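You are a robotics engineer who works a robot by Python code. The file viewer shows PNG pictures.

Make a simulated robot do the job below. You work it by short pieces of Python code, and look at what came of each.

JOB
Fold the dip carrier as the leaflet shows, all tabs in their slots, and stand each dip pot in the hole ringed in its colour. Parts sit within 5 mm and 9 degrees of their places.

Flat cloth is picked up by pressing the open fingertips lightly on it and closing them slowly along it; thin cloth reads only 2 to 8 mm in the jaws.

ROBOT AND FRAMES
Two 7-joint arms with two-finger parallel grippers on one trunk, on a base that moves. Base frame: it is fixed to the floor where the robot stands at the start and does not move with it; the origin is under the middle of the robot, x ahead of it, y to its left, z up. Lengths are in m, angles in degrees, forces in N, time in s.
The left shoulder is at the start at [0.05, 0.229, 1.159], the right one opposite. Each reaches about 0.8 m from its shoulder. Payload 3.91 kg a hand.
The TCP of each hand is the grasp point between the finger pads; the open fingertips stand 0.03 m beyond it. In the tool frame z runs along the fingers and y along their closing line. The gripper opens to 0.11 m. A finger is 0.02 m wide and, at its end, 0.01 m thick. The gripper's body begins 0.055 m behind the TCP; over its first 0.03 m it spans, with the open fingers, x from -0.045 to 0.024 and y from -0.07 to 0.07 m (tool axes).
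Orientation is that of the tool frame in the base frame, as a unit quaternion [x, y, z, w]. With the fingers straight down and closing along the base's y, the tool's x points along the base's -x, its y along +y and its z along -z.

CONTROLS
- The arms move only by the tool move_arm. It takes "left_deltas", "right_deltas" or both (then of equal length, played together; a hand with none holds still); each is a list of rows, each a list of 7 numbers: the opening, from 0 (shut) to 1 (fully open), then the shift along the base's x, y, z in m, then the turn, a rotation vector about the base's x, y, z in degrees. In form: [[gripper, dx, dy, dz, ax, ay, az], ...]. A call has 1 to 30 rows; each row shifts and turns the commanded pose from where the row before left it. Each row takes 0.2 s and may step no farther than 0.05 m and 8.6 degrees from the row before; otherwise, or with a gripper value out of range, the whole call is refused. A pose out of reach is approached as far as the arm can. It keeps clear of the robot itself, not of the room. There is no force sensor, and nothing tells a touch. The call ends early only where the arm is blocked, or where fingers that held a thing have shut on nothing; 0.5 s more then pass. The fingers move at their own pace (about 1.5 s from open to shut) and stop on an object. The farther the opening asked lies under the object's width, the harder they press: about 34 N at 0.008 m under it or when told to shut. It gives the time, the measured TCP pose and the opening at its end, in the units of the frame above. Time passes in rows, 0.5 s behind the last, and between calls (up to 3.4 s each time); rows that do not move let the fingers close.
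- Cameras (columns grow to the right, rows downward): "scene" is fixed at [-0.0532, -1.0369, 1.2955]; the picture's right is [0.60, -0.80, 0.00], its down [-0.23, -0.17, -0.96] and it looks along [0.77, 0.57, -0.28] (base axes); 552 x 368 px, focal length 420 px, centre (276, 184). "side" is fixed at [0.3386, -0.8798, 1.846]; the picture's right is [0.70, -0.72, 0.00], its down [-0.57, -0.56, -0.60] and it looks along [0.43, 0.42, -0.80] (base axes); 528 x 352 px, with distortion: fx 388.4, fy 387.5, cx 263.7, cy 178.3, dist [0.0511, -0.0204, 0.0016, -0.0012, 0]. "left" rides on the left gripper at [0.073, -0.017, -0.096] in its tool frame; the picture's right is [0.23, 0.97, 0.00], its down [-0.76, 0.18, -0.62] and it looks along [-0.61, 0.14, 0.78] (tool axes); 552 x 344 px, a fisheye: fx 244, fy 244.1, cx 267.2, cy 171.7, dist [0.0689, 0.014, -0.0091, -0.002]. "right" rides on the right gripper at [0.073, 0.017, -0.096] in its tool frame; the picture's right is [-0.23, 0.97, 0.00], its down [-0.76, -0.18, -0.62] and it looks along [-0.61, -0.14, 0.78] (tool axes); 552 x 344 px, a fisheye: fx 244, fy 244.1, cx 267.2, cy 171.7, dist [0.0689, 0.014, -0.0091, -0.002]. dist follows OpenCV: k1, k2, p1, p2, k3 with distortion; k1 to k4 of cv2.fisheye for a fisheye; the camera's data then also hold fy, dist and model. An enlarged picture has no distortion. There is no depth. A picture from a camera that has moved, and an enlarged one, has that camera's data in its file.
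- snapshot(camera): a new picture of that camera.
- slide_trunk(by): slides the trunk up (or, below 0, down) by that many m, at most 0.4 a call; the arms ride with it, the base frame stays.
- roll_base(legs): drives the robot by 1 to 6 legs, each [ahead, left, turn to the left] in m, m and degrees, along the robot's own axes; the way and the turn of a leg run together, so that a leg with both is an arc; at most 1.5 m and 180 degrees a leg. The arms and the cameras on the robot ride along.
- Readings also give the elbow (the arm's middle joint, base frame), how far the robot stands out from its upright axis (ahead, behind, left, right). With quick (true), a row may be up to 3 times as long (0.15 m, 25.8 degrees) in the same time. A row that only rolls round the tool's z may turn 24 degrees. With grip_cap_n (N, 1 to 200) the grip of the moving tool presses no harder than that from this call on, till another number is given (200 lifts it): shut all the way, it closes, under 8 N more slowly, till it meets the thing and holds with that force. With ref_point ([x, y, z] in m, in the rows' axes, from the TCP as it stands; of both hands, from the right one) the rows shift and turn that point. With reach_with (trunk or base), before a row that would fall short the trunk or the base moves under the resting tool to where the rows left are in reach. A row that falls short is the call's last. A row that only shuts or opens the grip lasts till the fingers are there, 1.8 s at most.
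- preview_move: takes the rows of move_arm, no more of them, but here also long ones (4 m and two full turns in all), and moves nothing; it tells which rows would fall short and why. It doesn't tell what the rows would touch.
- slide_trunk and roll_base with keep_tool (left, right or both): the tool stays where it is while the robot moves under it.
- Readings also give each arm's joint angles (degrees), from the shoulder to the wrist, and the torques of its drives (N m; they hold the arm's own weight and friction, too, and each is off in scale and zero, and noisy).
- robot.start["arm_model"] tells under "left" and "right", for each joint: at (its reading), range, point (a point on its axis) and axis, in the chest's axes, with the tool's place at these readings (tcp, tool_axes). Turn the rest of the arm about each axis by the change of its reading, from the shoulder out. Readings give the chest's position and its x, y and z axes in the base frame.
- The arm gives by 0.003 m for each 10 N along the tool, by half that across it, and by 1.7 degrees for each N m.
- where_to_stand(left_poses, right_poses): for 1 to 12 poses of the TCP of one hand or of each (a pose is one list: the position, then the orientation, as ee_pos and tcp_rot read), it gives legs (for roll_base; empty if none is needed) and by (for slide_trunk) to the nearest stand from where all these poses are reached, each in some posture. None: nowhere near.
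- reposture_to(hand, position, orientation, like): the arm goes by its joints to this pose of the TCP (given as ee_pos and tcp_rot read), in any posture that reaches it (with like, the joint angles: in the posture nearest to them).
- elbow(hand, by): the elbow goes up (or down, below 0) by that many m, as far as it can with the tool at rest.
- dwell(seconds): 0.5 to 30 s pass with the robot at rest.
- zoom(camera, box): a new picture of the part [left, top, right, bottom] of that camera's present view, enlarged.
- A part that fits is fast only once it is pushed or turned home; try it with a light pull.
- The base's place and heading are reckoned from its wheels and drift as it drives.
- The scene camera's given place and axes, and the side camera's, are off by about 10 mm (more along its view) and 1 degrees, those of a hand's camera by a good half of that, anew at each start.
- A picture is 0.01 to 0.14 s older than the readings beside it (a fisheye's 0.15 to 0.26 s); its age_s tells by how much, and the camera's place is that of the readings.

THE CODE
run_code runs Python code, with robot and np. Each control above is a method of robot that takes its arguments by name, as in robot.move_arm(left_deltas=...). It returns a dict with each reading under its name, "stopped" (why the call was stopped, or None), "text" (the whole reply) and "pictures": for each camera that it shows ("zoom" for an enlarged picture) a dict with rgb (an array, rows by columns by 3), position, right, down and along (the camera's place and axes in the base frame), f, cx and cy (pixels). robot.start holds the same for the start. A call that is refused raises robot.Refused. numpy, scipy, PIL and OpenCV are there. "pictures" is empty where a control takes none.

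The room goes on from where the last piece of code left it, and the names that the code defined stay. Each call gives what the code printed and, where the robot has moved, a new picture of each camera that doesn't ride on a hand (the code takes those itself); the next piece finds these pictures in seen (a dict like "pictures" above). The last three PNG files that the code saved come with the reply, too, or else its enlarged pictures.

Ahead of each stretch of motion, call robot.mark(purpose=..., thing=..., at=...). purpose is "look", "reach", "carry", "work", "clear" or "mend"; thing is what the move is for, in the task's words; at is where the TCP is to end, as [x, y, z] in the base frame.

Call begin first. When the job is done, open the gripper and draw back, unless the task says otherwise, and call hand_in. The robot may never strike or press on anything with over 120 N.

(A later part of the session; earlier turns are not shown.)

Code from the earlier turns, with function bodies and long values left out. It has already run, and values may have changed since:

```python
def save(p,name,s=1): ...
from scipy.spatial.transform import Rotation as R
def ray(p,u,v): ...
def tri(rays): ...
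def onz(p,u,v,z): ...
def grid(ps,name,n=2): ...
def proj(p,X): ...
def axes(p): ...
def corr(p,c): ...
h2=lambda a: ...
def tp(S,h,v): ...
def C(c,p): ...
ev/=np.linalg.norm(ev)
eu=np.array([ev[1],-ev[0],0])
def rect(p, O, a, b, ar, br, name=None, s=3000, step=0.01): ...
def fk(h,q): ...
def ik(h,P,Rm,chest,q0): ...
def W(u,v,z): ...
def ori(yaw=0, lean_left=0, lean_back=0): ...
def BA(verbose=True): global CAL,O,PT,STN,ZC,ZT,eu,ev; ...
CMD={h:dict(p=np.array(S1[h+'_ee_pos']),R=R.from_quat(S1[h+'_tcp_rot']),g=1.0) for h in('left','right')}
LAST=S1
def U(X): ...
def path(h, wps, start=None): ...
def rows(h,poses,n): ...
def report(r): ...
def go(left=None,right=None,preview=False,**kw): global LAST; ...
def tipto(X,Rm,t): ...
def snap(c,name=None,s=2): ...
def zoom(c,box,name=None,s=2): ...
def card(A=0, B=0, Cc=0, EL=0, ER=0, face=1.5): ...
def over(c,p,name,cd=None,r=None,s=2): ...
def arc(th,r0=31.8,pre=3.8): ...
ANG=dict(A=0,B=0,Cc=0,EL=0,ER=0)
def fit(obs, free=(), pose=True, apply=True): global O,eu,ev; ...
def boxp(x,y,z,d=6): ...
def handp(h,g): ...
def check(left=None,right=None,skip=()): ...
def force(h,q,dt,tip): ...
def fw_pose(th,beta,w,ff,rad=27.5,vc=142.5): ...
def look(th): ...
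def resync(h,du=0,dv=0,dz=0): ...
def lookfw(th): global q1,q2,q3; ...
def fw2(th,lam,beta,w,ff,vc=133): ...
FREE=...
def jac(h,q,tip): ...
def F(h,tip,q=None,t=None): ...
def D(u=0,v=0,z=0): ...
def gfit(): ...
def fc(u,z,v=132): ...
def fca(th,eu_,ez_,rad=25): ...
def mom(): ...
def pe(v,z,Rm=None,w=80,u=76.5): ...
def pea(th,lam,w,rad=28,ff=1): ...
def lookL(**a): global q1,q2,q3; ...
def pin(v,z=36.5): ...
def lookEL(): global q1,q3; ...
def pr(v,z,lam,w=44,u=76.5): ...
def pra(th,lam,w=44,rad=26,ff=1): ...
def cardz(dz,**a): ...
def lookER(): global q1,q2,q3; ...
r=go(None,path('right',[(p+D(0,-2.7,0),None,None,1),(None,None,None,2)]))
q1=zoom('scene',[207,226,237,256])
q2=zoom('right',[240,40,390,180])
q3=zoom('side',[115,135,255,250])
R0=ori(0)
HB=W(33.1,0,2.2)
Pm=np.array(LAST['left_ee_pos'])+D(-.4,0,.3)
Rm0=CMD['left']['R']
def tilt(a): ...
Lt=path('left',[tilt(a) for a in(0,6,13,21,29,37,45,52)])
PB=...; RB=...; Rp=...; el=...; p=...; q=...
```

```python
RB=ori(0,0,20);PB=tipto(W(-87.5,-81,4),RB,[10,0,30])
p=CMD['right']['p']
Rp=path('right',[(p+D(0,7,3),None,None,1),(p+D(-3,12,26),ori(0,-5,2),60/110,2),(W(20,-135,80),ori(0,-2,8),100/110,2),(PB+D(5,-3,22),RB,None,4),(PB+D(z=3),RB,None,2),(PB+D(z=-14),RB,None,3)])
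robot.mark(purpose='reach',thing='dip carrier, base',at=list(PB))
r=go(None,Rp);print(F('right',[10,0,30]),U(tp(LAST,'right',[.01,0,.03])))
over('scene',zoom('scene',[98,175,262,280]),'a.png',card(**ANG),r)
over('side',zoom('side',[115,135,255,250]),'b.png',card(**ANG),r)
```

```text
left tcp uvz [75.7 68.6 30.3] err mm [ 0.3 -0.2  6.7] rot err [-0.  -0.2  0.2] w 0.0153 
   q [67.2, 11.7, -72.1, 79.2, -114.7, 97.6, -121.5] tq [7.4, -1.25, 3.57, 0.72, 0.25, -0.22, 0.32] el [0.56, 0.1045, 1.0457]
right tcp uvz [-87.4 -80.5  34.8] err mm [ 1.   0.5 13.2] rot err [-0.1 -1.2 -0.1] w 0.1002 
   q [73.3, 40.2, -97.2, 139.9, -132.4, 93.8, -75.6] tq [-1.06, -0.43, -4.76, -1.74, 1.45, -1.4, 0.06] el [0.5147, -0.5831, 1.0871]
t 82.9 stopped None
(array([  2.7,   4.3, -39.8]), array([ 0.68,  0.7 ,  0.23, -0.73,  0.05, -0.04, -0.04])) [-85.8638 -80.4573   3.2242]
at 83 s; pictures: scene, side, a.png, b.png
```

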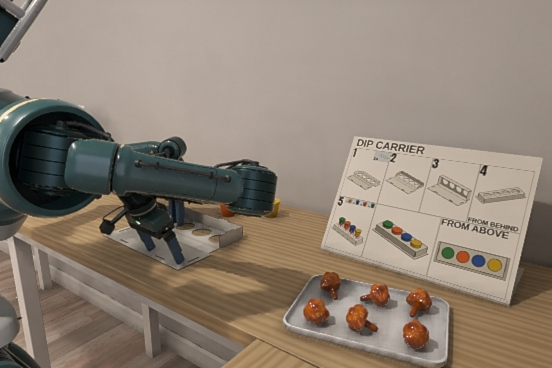

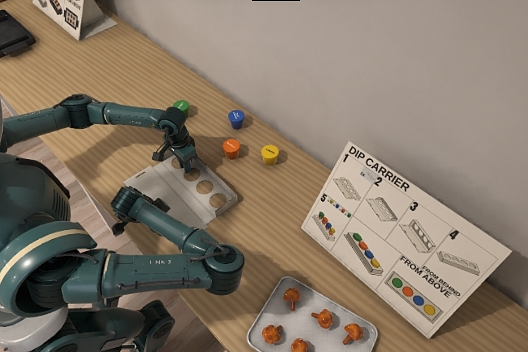

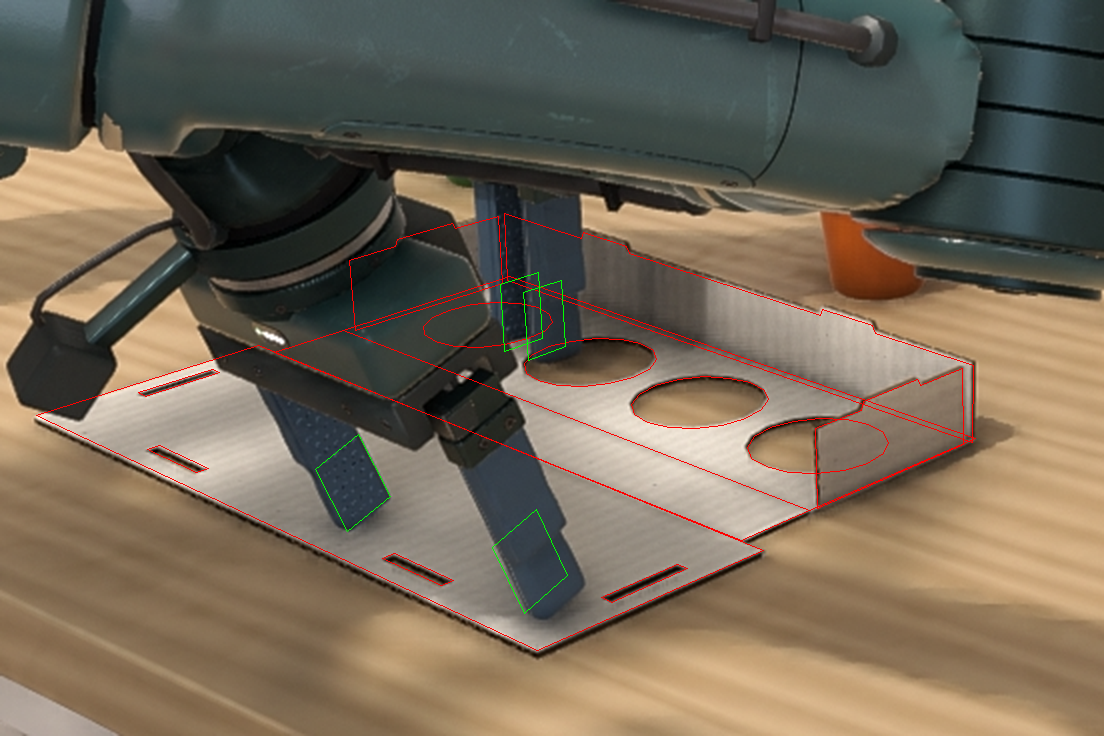

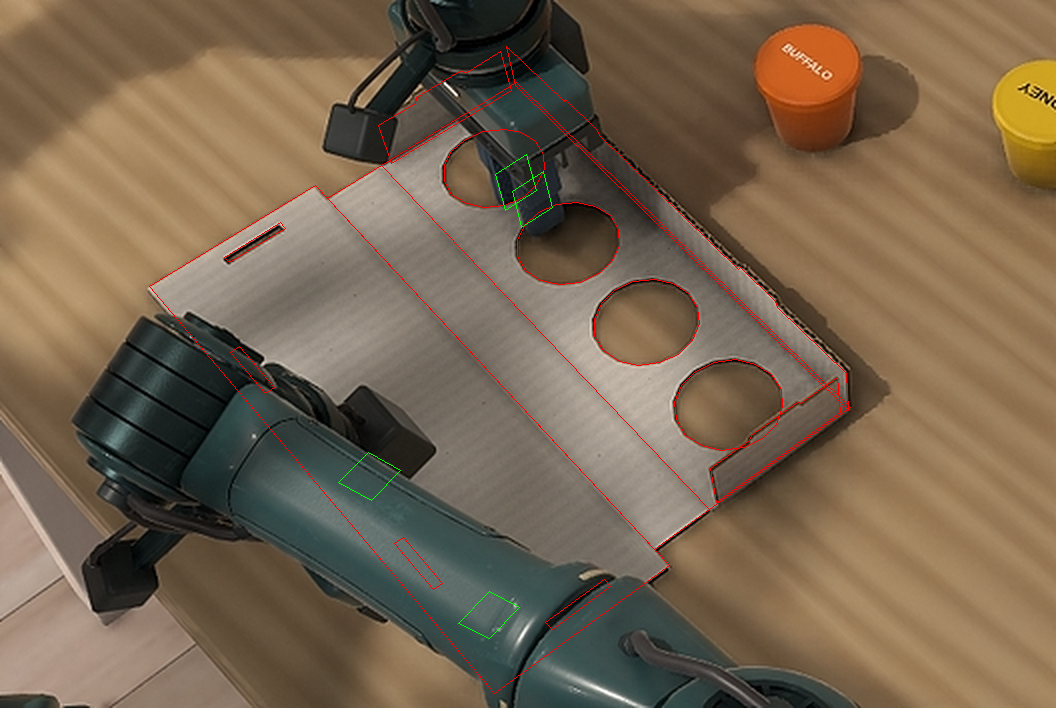

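```python
Lt=path('left',[tilt(a) for a in(0,6,13,20,27,34,41,48)]+[(None,None,None,1)])
robot.mark(purpose='work',thing='dip carrier, top panel',at=list(Lt[-1][0]))
r=go(Lt);print(F('left',[0,0,30]),F('right',[10,0,30]))
def lookT(**a):
    global q1,q3
    an=dict(ANG,**a)
    q1=zoom('scene',[150,185,262,280]);over('scene',q1,'a.png',card(face=0,**an),LAST)
    q3=zoom('side',[115,125,265,250]);over('side',q3,'b.png',card(face=0,**an),LAST)
lookT(B=48)
```

```text
left tcp uvz [43.5 69.9 53.3] err mm [3.2 1.3 0.7] rot err [-0.1 -0.7  0.6] w 0.0152 
   q [66.2, 22.6, -90.6, 116.4, -162.5, 91.0, -90.4] tq [6.89, -3.13, 4.53, 5.44, 1.18, -0.19, 0.23] el [0.5462, 0.1606, 1.0416]
right tcp uvz [-87.7 -80.4  34.8] err mm [ 0.7  0.6 13.2] rot err [ 0.1 -0.8  0.5] w 0.1002 
   q [73.4, 40.3, -97.1, 140.2, -132.0, 93.7, -76.0] tq [0.5, 0.9, -3.98, -2.94, 1.16, -1.43, 0.21] el [0.5147, -0.5831, 1.0871]
t 84.9 stopped None
(array([-12.3,  -0.7,  -1. ]), array([-0.32,  0.39,  0.29,  0.15,  0.01, -0.01,  0.04])) (array([  4. ,   4.8, -39.3]), array([-0.3 , -0.63, -0.06,  0.14, -0.02, -0.  , -0.19]))
at 85 s; pictures: scene, side, a.png, b.png
```

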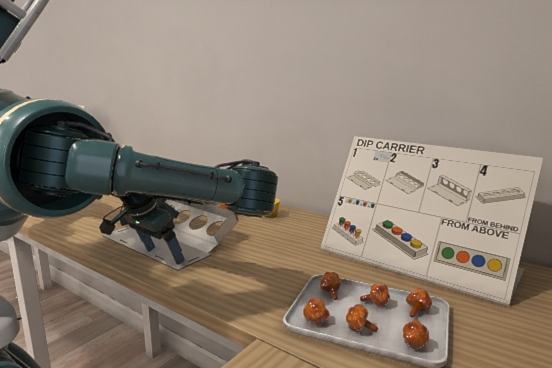

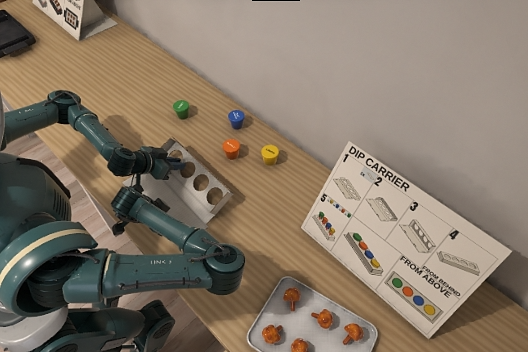

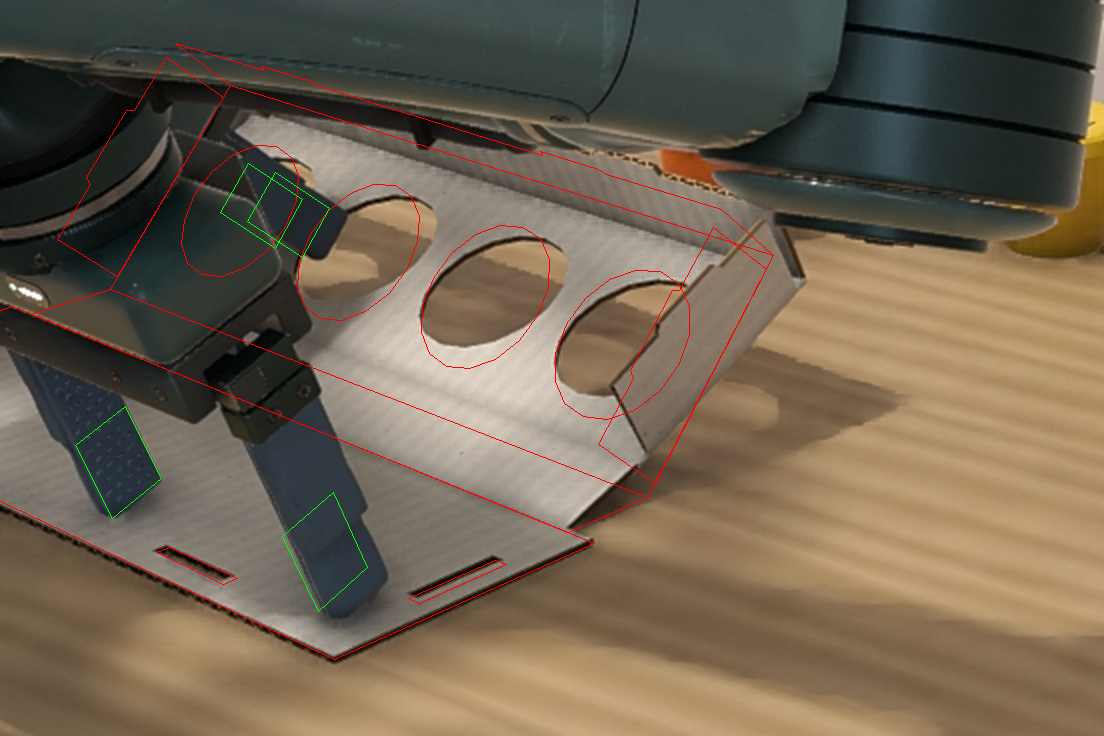

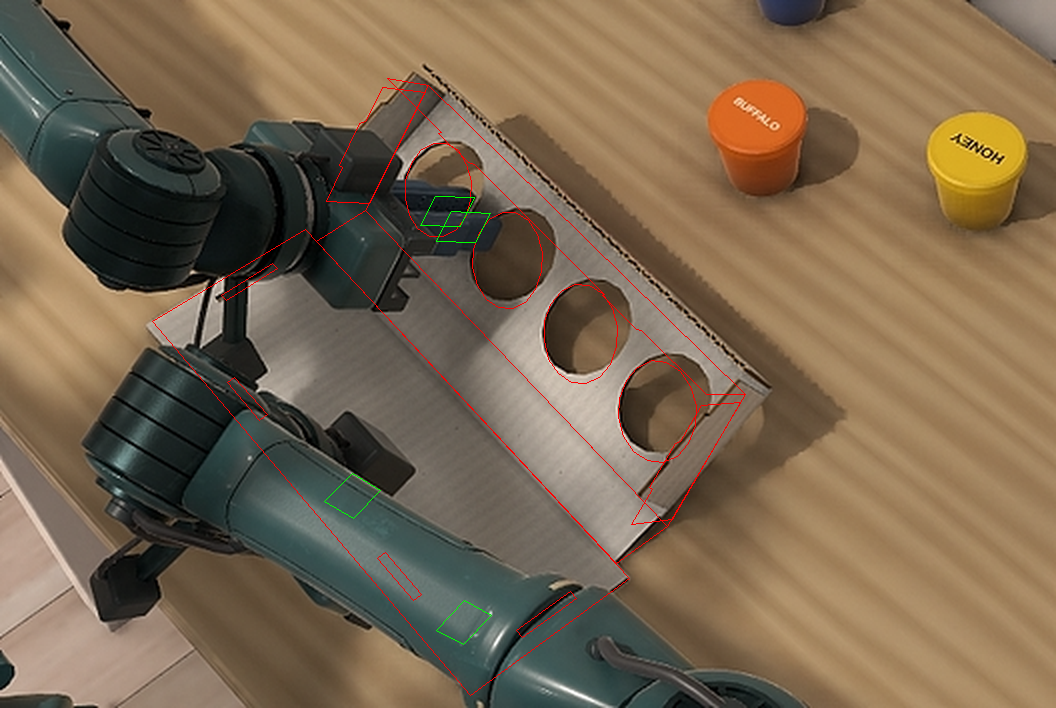

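```python
ANG.update(A=23,B=7)
fit([('scene',q1,'back',1,0,(640,467)),('scene',q1,'top',1,0,(799,279)),('scene',q1,'end-1',1,0,(613,388)),('side',q3,'top',1,0,(768,388))],free=('A','B'),pose=False)
Lp=path('left',[tilt(40),tilt(32),tilt(24)[:2]+(36/110,1),(tilt(24)[0]+D(0,0,8),ori(0,0,20),45/110,1),(W(72,67,80),ori(0,0,13),65/110,1),(W(95,66,100),ori(0,0,7),70/110,1),(W(125,66,100),ori(0,0,2),80/110,1),(W(145,66,90),R0,1,1),(W(146,66,65),R0,1,1),(W(142,66,45),R0,1,1),(W(140,66,37),R0,1,1)])
check(Lp,[(PB,RB,100/110)]);go(Lp,preview=True)
robot.mark(purpose='reach',thing='dip carrier, top panel',at=list(Lp[-1][0]))
r=go(Lp,grip_cap_n=200)
lookT(A=7,B=1)
```

```text
shift [-0.0008  0.0006 -0.0009] {'A': 19.7, 'B': 9.8} res [ 0.9 -0.   4.2 -2.9  0.3  0.5  1.4  0.7]
[ 0.6362 -0.2138  0.8622] -3.602477816880558
hands | L finger z, body z, pots | R finger z, body z, pots
[[ 41  47  51  54  73 104 133 148 142 136 134]
 [ 22  18  14  22  49  69  70  60  35  15   7]
 [ 50  65  79  95 128 152 154 145 120 100  92]
 [130 126 118 119 110  92  65  44  41  45  47]
 [  4   4   4   4   4   4   4   4   4   4   4]
 [ 78  78  78  78  78  78  78  78  78  78  78]
 [268 268 268 268 268 268 268 268 268 268 268]]
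11 every row is in reach
left tcp uvz [139.3  66.7  36. ] err mm [-0.7  0.7 -1. ] rot err [ 0.1 -0.1  0.2] w 0.1101 
   q [74.8, 4.4, -76.8, 57.6, -109.3, 91.9, -132.6] tq [14.76, -1.45, 6.48, 1.46, -0.09, -0.1, 0.23] el [0.5789, 0.0685, 1.0834]
right tcp uvz [-87.9 -80.3  34.8] err mm [ 0.4  0.7 13.2] rot err [-0.1 -1.1  0.6] w 0.1002 
   q [73.5, 40.3, -97.2, 140.2, -132.1, 93.6, -76.1] tq [0.15, 0.37, -3.86, -2.54, 1.21, -1.32, 0.27] el [0.5147, -0.5831, 1.0871]
t 88.1 stopped None
at 88 s; pictures: scene, side, a.png, b.png
```

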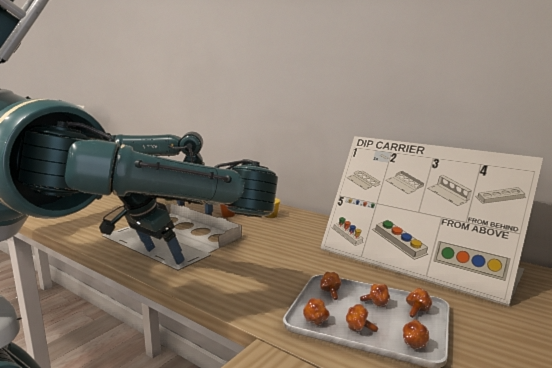

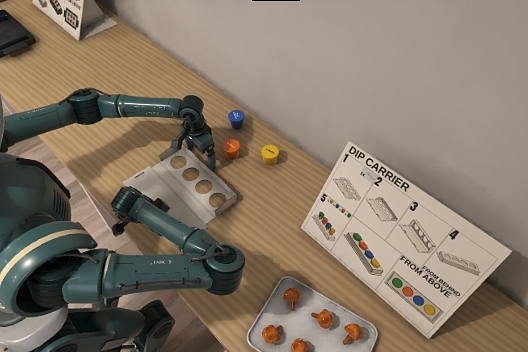

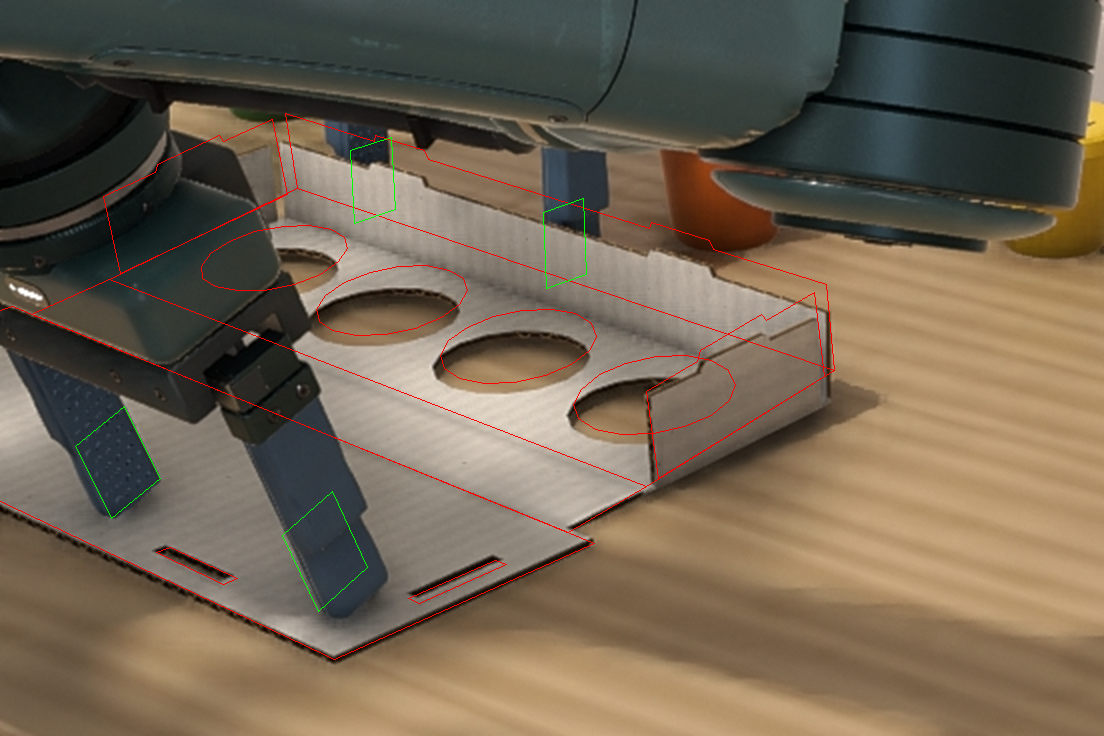

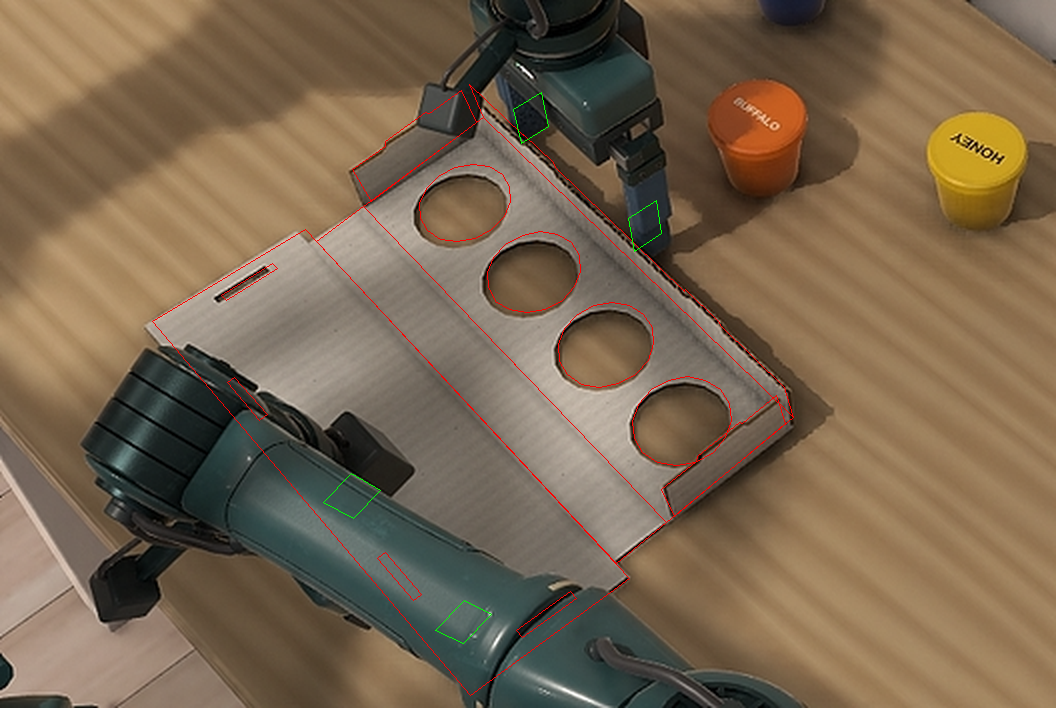

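```python
FREE['left'].append((LAST['left_joint angles'],LAST['left_joint torques']));gfit()
ANG.update(A=3,B=1)
fit([('side',q3,'base',3,1,(145,325)),('side',q3,'base',2,1,(300,231)),('side',q3,'base',1,1,(628,576)),('scene',q1,'base',0,1,(335,657)),('scene',q1,'base',1,1,(593,540)),('scene',q1,'top',1,0,(829,398)),('scene',q1,'front',1,0,(828,312)),('scene',q1,'end-1',1,0,(648,394)),('side',q3,'front',1,0,(789,391))],free=('A','B'))
def e2(a): a=np.radians(a);return np.array([np.cos(a),np.sin(a)])
OV=7.5
def fold(A,B,beta,Fu=0,Fz=0,v=66,d=None):
    ph=A+B;b=np.array([-.4,2.3])+33.5*e2(A);Rm=ori(0,0,beta)
    if d is None: c=b+89*e2(ph)+1.2*e2(ph-90);t=[10,0,30-OV]
    else: c=b+d*e2(ph)+1.5*e2(ph-90);t=[10,0,30]
    return (tipto(W(c[0]+.35*Fu-.7,v,c[1]+.6*Fz+.5),Rm,t),Rm,1,1)
seq=[fold(3,.5,0,8,0),fold(3,.5,0,-6,0),fold(6,2,0,-14,0),fold(12,5,3,-14,-1),fold(17,10,8,-14,-2),fold(22,17,15,-13,-4),fold(26,26,21,-10,-4),fold(32,36,25,-7,-3)]
Lp=path('left',seq)
check(Lp,[(PB,RB,100/110)]);go(Lp,preview=True)
```

```text
shift [-2.5177  0.8562  0.7625] {'A': 3.5, 'B': -1.5} res [ 0.2  0.1 -1.4 -0.  -0.   0.3 -0.4 -0.7 -0.9 -0.8  0.8  0.2  0.4 -0.8  1.   0.2 -0.3  0.7]
[ 0.6337 -0.2128  0.8622] -2.8400216213622103
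hands | L finger z, body z, pots | R finger z, body z, pots
[[128 124 122 118 108  92  76  60]
 [  1   1  10  27  43  61  77  94]
 [ 86  86  95 111 126 139 149 157]
 [ 48  50  59  68  74  85 104 131]
 [  4   4   4   4   4   4   4   4]
 [ 78  78  78  78  78  78  78  78]
 [268 268 268 268 268 268 268 268]]
8 every row is in reach
at 88 s; pictures: scene, side
```

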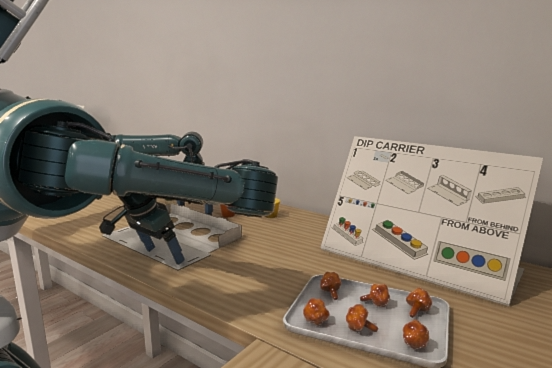

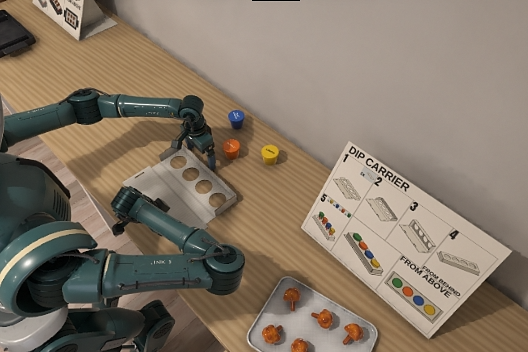

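```python
robot.mark(purpose='work',thing='dip carrier, top panel',at=list(Lp[-1][0]))
r=go(Lp+[Lp[-1]]);print(F('left',[10,0,23]),F('right',[10,0,30]))
lookT(A=32,B=36)
snap('left','c.png');
```

```text
left tcp uvz [ 60.7  67.2 130.7] err mm [1.9 1.2 5.3] rot err [ 0.1 -1.2  0.5] w 0.11 
   q [77.3, 19.2, -76.1, 106.3, -125.2, 97.9, -102.6] tq [5.43, -1.4, 3.31, 1.79, 2.23, 0.5, 0.38] el [0.5664, 0.1425, 1.0975]
right tcp uvz [-88.3 -80.6  35.4] err mm [-1.4  0.1 13.8] rot err [-0.1 -1.   0.9] w 0.1002 
   q [73.5, 40.3, -97.2, 140.2, -132.0, 93.4, -76.5] tq [0.4, 0.01, -3.82, -2.76, 1.28, -1.05, 0.51] el [0.5157, -0.5852, 1.0846]
t 90.0 stopped None
(array([ -9.6,   0.1, -11. ]), array([-0.05, -0.08, -0.18,  0.64, -0.02, -0.01, -0.12])) (array([  3.1,   3.4, -37.1]), array([ 0.09,  0.53, -0.12,  0.33, -0.03, -0.08, -0.5 ]))
at 90 s; pictures: scene, side, a.png, b.png, c.png
```

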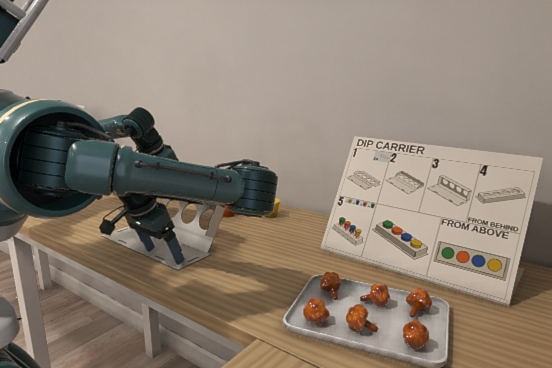

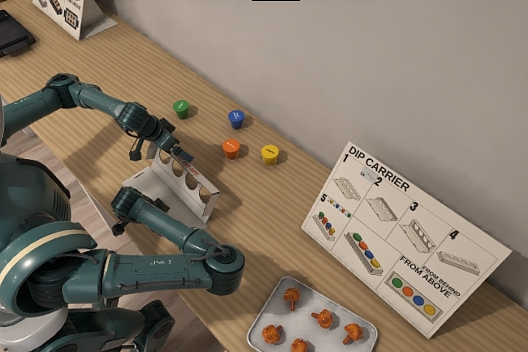

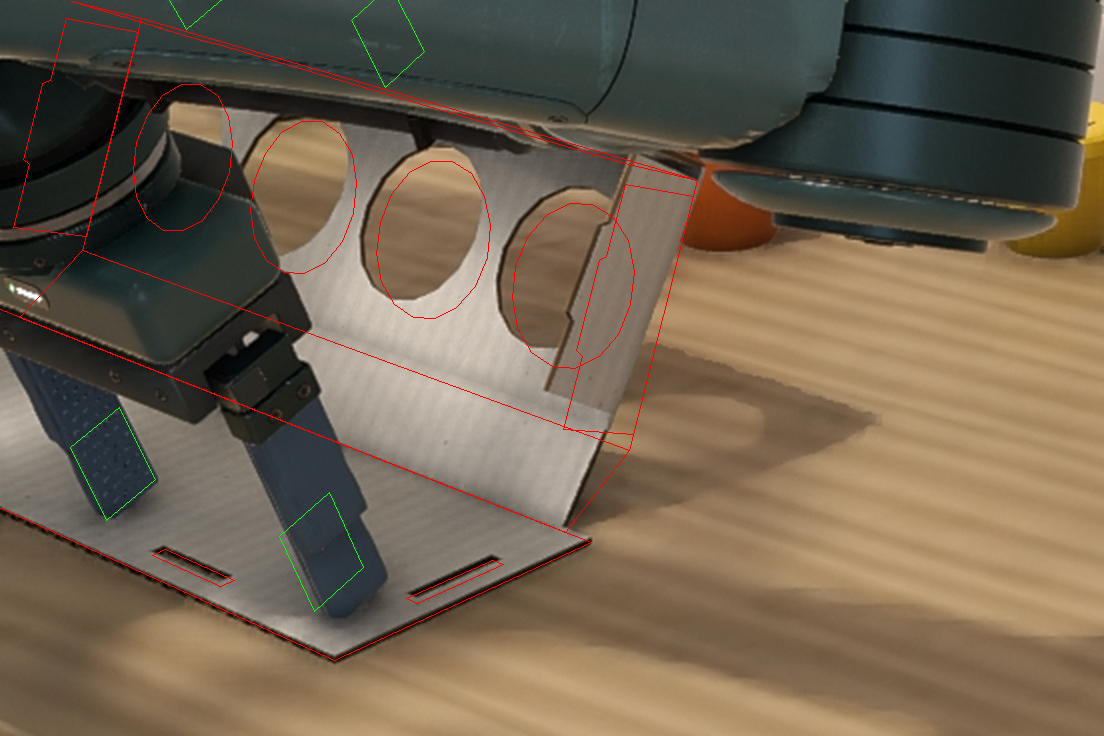

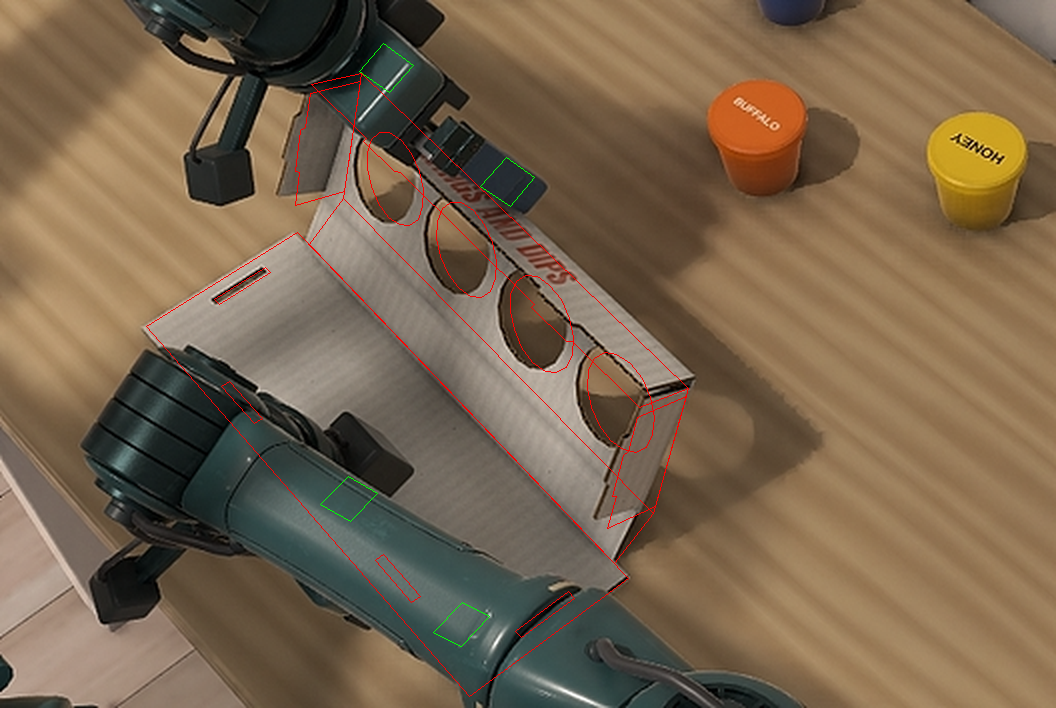

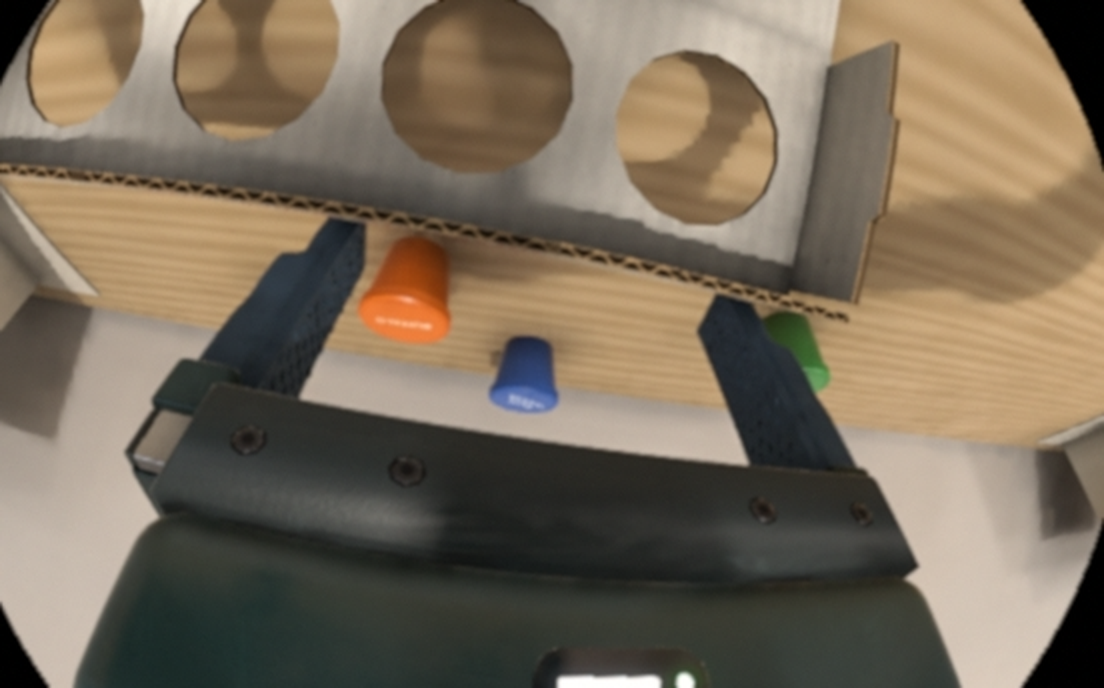

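```python
ANG.update(A=48,B=16)
fit([('side',q3,'base',3,1,(141,327)),('side',q3,'base',2,1,(297,233)),('side',q3,'base',1,1,(628,575)),('scene',q1,'base',0,1,(335,657)),('scene',q1,'base',1,1,(592,540)),('scene',q1,'back',1,0,(609,429)),('scene',q1,'end-1',1,0,(547,390)),('side',q3,'end-1',1,0,(596,519)),('side',q3,'front',1,0,(645,392)),('side',q3,'top',1,0,(692,381))],free=('A','B'))
def state(tip=(10,0,25)):
    b=np.array([-.4,2.3])+33.5*e2(ANG['A']);ph=ANG['A']+ANG['B'];c=b+89*e2(ph)+1.2*e2(ph-90)
    Rm=R.from_quat(LAST['left_tcp_rot']);print('corner in tool',np.round(1000*Rm.inv().apply(W(c[0],66,c[1])-np.array(LAST['left_ee_pos'])),1))
    t=U(tp(LAST,'left',[.01,0,.03]))[[0,2]];print('tip',np.round(t,1),'d,n',np.round([(t-b)@e2(ph),(t-b)@e2(ph-90)],1))
    f=F('left',tip)[0];x=U(tp(LAST,'left',np.array(tip)/1000))[[0,2]]
    print('F',f,'MA',(x[0]*f[2]-(x[1]-2.3)*f[0])/1000,'MB',((x[0]-b[0])*f[2]-(x[1]-b[1])*f[0])/1000)
state()
over('side',zoom('side',[165,140,215,175]),'a.png',card(face=0,**ANG),LAST)
over('left',zoom('left',[330,0,480,180]),'b.png',card(face=0,**ANG),LAST)
```

```text
shift [-0.5038  0.1622  0.3325] {'A': 55.5, 'B': 3.4} res [ 1.3  0.  -1.  -0.5  0.2  0.5  0.6 -0.7 -0.1 -1.1 -1.   0.8  0.   1.3 -0.7  1.1  0.6 -0.6  0.3 -0.4]
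[ 0.6332 -0.2126  0.8622] -2.50757051813059
corner in tool [ 7.6 -0.8 24.3]
tip [65.9 99.4] d,n [83.9  4.7]
F [ -9.4   0.2 -10.9] MA 0.26044048537799164 MB 0.20303220895812216
at 90 s; pictures: a.png, b.png
```

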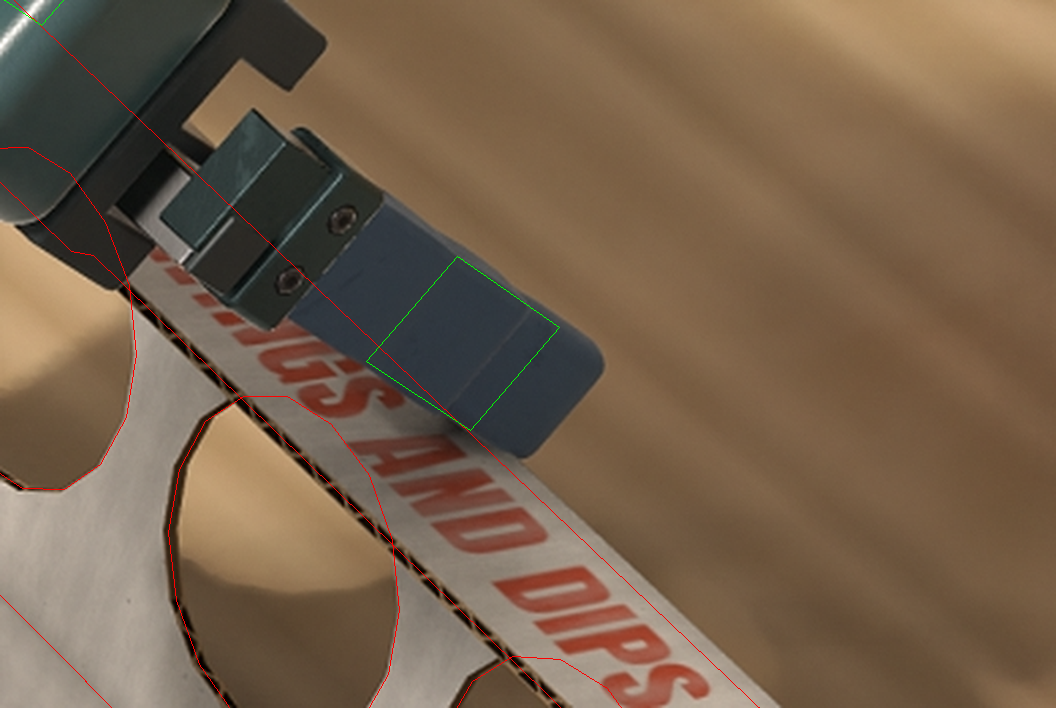

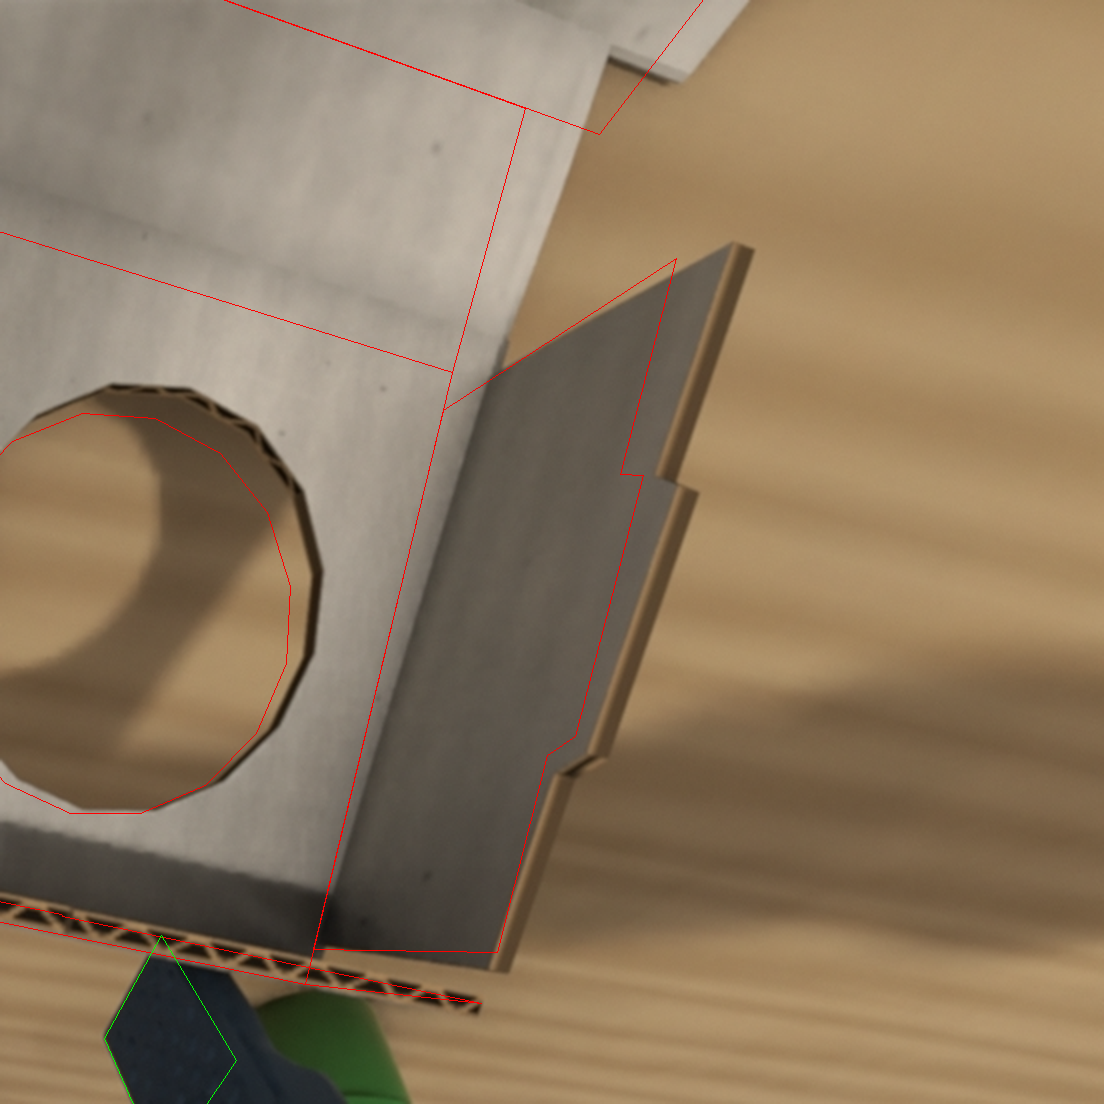

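```python
OV=6
seq=[fold(47,2,18,-7,-4),fold(37,1,10,-3,-1),fold(27,0,2,0,0)]
OV=15;seq.append(fold(26,0,0,1,0))
OV=24;seq.append(fold(26,0,0,0,0))
Lp=path('left',seq)
RK=ori(0,0,38);PK=tipto(W(15.5,-75,4),RK,[10,0,30])
p=CMD['right']['p']
Rp=path('right',[(None,None,None,4),(p+D(z=20),None,None,1),(p+D(15,1,40),ori(0,0,24),90/110,1),(PK+D(-6,0,20),RK,None,3),(PK+D(-1.5,0,8),RK,None,1),(PK,RK,None,3),(PK+D(z=-16),RK,None,3)])
check(Lp,Rp[:-3]);go(Lp,Rp,preview=True)
q=np.array(LAST['right_joint angles'])
for p_ in Rp[:-3]:
    q,e,el=ik('right',p_[0],p_[1],np.array(LAST['chest position']),q)
print(np.round(q),el)
```

```text
hands | L finger z, body z, pots | R finger z, body z, pots
[[ 84 107 126 127 120 107  90  75  63  66  67  68  69]
 [ 86  70  51  40  31  31  31  31  31  31  31  31  31]
 [162 152 136 125 116 116 116 116 116 116 116 116 116]
 [110  88  72  71  70  70  70  70  70  70  70  70  70]
 [-10 -10 -10 -10  10  30  28  26  24  12   9   7   4]
 [ 64  64  64  64  84  95  83  70  57  45  42  40  37]
 [268 268 268 268 268 253 228 203 178 173 173 172 172]]
16 every row is in reach
[  75.   39. -101.  130. -150.   88.  -81.] [ 0.5182 -0.5795  1.09  ]
at 90 s; pictures: scene, side
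```

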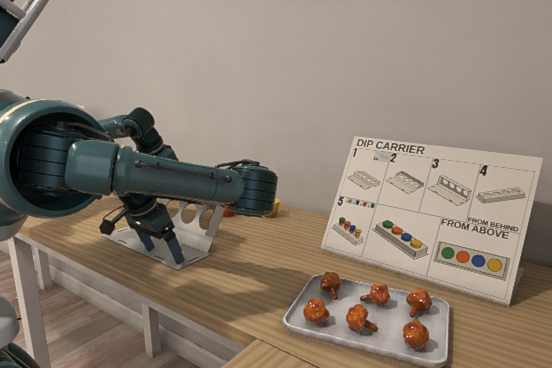

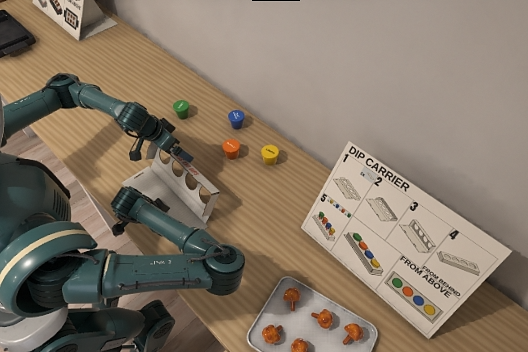

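```python
import inspect
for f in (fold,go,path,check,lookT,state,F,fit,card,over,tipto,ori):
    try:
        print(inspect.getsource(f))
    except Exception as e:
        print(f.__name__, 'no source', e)
print(np.round(np.array(Lp),4))
print(np.round(np.array(Rp),4))
print(CMD)
```

```text
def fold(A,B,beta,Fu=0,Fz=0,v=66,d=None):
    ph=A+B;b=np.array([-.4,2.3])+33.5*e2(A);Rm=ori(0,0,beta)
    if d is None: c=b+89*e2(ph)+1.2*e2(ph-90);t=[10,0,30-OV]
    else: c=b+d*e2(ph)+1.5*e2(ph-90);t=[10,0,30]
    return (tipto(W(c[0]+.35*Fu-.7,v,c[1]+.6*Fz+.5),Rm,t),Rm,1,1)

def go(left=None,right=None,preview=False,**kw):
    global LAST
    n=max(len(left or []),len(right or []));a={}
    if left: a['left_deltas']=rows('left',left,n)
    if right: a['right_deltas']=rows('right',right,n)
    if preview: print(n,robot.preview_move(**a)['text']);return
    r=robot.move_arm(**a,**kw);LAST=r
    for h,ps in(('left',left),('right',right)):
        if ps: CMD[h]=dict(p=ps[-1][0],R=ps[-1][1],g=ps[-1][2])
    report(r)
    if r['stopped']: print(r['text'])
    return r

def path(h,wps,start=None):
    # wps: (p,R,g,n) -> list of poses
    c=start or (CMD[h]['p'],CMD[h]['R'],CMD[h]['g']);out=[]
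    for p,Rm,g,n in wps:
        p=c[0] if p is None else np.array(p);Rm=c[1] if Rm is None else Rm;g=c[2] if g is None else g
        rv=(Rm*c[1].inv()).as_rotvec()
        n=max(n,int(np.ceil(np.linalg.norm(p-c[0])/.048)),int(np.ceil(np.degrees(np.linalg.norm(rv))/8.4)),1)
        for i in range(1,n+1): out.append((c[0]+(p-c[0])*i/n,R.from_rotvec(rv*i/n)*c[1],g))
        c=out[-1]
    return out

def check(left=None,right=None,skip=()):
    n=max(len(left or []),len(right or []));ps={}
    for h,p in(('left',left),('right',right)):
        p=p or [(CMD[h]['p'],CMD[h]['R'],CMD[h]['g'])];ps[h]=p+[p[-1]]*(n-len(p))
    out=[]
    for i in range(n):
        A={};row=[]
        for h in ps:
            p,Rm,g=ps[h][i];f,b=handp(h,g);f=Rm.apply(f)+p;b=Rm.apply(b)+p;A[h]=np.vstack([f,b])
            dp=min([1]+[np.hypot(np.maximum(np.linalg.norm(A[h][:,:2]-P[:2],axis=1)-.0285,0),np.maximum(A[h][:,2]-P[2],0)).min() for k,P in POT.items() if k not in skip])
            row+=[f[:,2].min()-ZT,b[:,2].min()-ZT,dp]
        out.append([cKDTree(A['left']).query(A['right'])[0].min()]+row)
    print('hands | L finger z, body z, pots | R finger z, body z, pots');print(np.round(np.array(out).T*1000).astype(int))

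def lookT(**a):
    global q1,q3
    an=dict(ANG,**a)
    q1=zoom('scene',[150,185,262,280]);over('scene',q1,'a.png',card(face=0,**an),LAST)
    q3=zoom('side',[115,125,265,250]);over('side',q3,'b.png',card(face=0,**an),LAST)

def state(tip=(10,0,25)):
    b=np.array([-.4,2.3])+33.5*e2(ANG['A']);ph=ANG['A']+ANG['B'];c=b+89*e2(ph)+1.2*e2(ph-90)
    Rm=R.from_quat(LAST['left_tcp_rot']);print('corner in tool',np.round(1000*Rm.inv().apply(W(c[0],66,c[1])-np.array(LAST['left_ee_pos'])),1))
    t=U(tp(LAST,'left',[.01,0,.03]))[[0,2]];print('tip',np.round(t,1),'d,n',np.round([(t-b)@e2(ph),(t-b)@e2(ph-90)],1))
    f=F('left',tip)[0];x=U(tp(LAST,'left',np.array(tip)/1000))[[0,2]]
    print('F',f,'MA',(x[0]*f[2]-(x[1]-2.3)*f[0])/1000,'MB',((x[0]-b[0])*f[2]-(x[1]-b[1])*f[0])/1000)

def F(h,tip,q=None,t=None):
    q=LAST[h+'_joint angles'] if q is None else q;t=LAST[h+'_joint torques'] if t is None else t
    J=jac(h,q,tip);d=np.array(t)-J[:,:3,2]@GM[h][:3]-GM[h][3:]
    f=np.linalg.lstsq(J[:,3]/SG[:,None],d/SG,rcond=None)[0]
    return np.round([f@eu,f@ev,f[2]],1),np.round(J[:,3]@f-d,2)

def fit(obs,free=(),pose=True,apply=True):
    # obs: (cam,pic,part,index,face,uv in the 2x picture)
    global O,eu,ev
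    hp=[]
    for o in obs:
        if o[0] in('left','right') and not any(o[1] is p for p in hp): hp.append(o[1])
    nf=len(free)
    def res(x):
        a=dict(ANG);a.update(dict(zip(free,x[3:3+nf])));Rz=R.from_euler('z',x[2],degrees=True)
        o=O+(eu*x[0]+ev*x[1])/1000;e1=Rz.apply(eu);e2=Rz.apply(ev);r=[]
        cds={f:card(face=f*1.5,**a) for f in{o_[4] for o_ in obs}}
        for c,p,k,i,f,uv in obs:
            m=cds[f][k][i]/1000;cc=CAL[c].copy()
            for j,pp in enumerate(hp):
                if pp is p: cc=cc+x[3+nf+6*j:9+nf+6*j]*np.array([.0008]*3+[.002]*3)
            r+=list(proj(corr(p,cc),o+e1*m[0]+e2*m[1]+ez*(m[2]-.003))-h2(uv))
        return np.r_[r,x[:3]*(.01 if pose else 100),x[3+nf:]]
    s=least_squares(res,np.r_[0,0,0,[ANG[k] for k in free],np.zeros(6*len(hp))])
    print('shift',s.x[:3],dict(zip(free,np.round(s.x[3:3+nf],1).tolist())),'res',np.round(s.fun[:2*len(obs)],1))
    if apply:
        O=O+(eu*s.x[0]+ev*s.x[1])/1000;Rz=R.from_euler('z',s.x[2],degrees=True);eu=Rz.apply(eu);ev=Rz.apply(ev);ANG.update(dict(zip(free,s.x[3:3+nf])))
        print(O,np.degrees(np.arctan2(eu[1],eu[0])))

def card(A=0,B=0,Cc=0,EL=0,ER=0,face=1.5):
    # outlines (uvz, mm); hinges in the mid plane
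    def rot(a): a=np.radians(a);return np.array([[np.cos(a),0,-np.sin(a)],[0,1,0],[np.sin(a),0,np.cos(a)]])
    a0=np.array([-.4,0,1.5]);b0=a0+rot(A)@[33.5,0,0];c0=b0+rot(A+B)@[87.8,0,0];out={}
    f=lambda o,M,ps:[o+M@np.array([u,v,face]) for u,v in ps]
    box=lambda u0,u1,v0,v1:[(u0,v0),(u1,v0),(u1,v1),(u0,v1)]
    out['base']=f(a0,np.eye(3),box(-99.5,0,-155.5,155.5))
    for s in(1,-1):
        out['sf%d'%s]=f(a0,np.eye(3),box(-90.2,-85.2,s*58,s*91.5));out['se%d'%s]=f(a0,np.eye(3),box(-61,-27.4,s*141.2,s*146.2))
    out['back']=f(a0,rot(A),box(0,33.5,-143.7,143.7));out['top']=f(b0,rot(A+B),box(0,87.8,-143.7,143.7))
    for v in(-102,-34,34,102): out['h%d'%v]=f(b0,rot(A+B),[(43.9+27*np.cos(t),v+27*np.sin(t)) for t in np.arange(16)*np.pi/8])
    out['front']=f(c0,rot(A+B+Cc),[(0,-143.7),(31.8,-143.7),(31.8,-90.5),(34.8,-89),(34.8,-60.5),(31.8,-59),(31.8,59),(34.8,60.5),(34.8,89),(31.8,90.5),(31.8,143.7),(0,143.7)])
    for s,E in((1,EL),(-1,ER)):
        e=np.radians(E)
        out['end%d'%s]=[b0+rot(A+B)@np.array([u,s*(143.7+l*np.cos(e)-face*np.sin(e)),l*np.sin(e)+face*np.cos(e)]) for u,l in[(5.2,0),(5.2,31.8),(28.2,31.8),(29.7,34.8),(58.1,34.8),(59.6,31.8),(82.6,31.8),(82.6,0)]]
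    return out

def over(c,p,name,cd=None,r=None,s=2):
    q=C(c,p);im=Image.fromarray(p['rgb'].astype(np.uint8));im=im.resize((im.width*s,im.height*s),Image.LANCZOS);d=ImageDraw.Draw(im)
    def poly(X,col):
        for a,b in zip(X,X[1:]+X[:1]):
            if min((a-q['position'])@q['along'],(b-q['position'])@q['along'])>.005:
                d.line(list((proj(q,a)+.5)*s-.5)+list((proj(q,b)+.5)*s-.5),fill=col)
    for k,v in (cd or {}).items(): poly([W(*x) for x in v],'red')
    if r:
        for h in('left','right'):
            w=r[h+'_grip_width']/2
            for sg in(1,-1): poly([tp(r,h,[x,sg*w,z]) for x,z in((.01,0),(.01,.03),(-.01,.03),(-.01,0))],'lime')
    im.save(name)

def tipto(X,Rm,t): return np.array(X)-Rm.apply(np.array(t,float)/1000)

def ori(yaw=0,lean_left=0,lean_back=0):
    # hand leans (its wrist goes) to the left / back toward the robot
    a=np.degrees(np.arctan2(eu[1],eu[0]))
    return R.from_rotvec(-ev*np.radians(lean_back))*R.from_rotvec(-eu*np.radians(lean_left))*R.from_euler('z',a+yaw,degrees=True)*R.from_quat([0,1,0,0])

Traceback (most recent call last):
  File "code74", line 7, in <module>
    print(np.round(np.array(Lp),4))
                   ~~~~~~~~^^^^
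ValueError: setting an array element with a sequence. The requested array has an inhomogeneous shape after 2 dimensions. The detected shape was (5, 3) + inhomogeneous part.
at 90 s; pictures: none, as the robot has not moved
```

```python
for nm,P in(('L',Lp),('R',Rp)):
    for p,Rm,g in P:
        z=Rm.apply([0,0,1]);print(nm,np.round(U(p),1),np.round(np.degrees(np.arctan2(z@eu,-z[2])),1),round(g,2))
check(Lp,Rp)
print(ANG)
lookT()
```

```text
L [ 80.7  66.  117.2] 18.0 1
L [101.2  66.  101.6] 10.0 1
L [117.7  66.   81.7] 2.0 1
L [119.9  66.   70.4] -0.0 1
L [119.5  66.   61.4] -0.0 1
R [-86.9 -80.4  21.6] 20.0 0.91
R [-86.9 -80.4  21.6] 20.0 0.91
R [-86.9 -80.4  21.6] 20.0 0.91
R [-86.9 -80.4  21.6] 20.0 0.91
R [-86.9 -80.4  41.6] 20.0 0.91
R [-71.9 -79.4  61.6] 24.0 0.82
R [-48.3 -77.9  59. ] 28.7 0.82
R [-24.7 -76.5  56.4] 33.3 0.82
R [ -1.1 -75.   53.8] 38.0 0.82
R [  3.4 -75.   41.8] 38.0 0.82
R [  3.9 -75.   39.1] 38.0 0.82
R [  4.4 -75.   36.5] 38.0 0.82
R [  4.9 -75.   33.8] 38.0 0.82
R [  4.9 -75.   28.5] 38.0 0.82
R [  4.9 -75.   23.1] 38.0 0.82
R [  4.9 -75.   17.8] 38.0 0.82
hands | L finger z, body z, pots | R finger z, body z, pots
[[ 84 107 126 127 120 107  90  75  63  66  67  68  69  72  74  77]
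 [ 86  70  51  40  31  31  31  31  31  31  31  31  31  31  31  31]
 [162 152 136 125 116 116 116 116 116 116 116 116 116 116 116 116]
 [110  88  72  71  70  70  70  70  70  70  70  70  70  70  70  70]
 [-10 -10 -10 -10  10  30  28  26  24  12   9   7   4  -1  -7 -12]
 [ 64  64  64  64  84  95  83  70  57  45  42  40  37  32  26  21]
 [268 268 268 268 268 253 228 203 178 173 173 172 172 172 172 172]]
{'A': np.float64(55.54234103189531), 'B': np.float64(3.362076387581811), 'Cc': 88.2, 'EL': 89.5, 'ER': 89.2}
at 90 s; pictures: a.png, b.png
```

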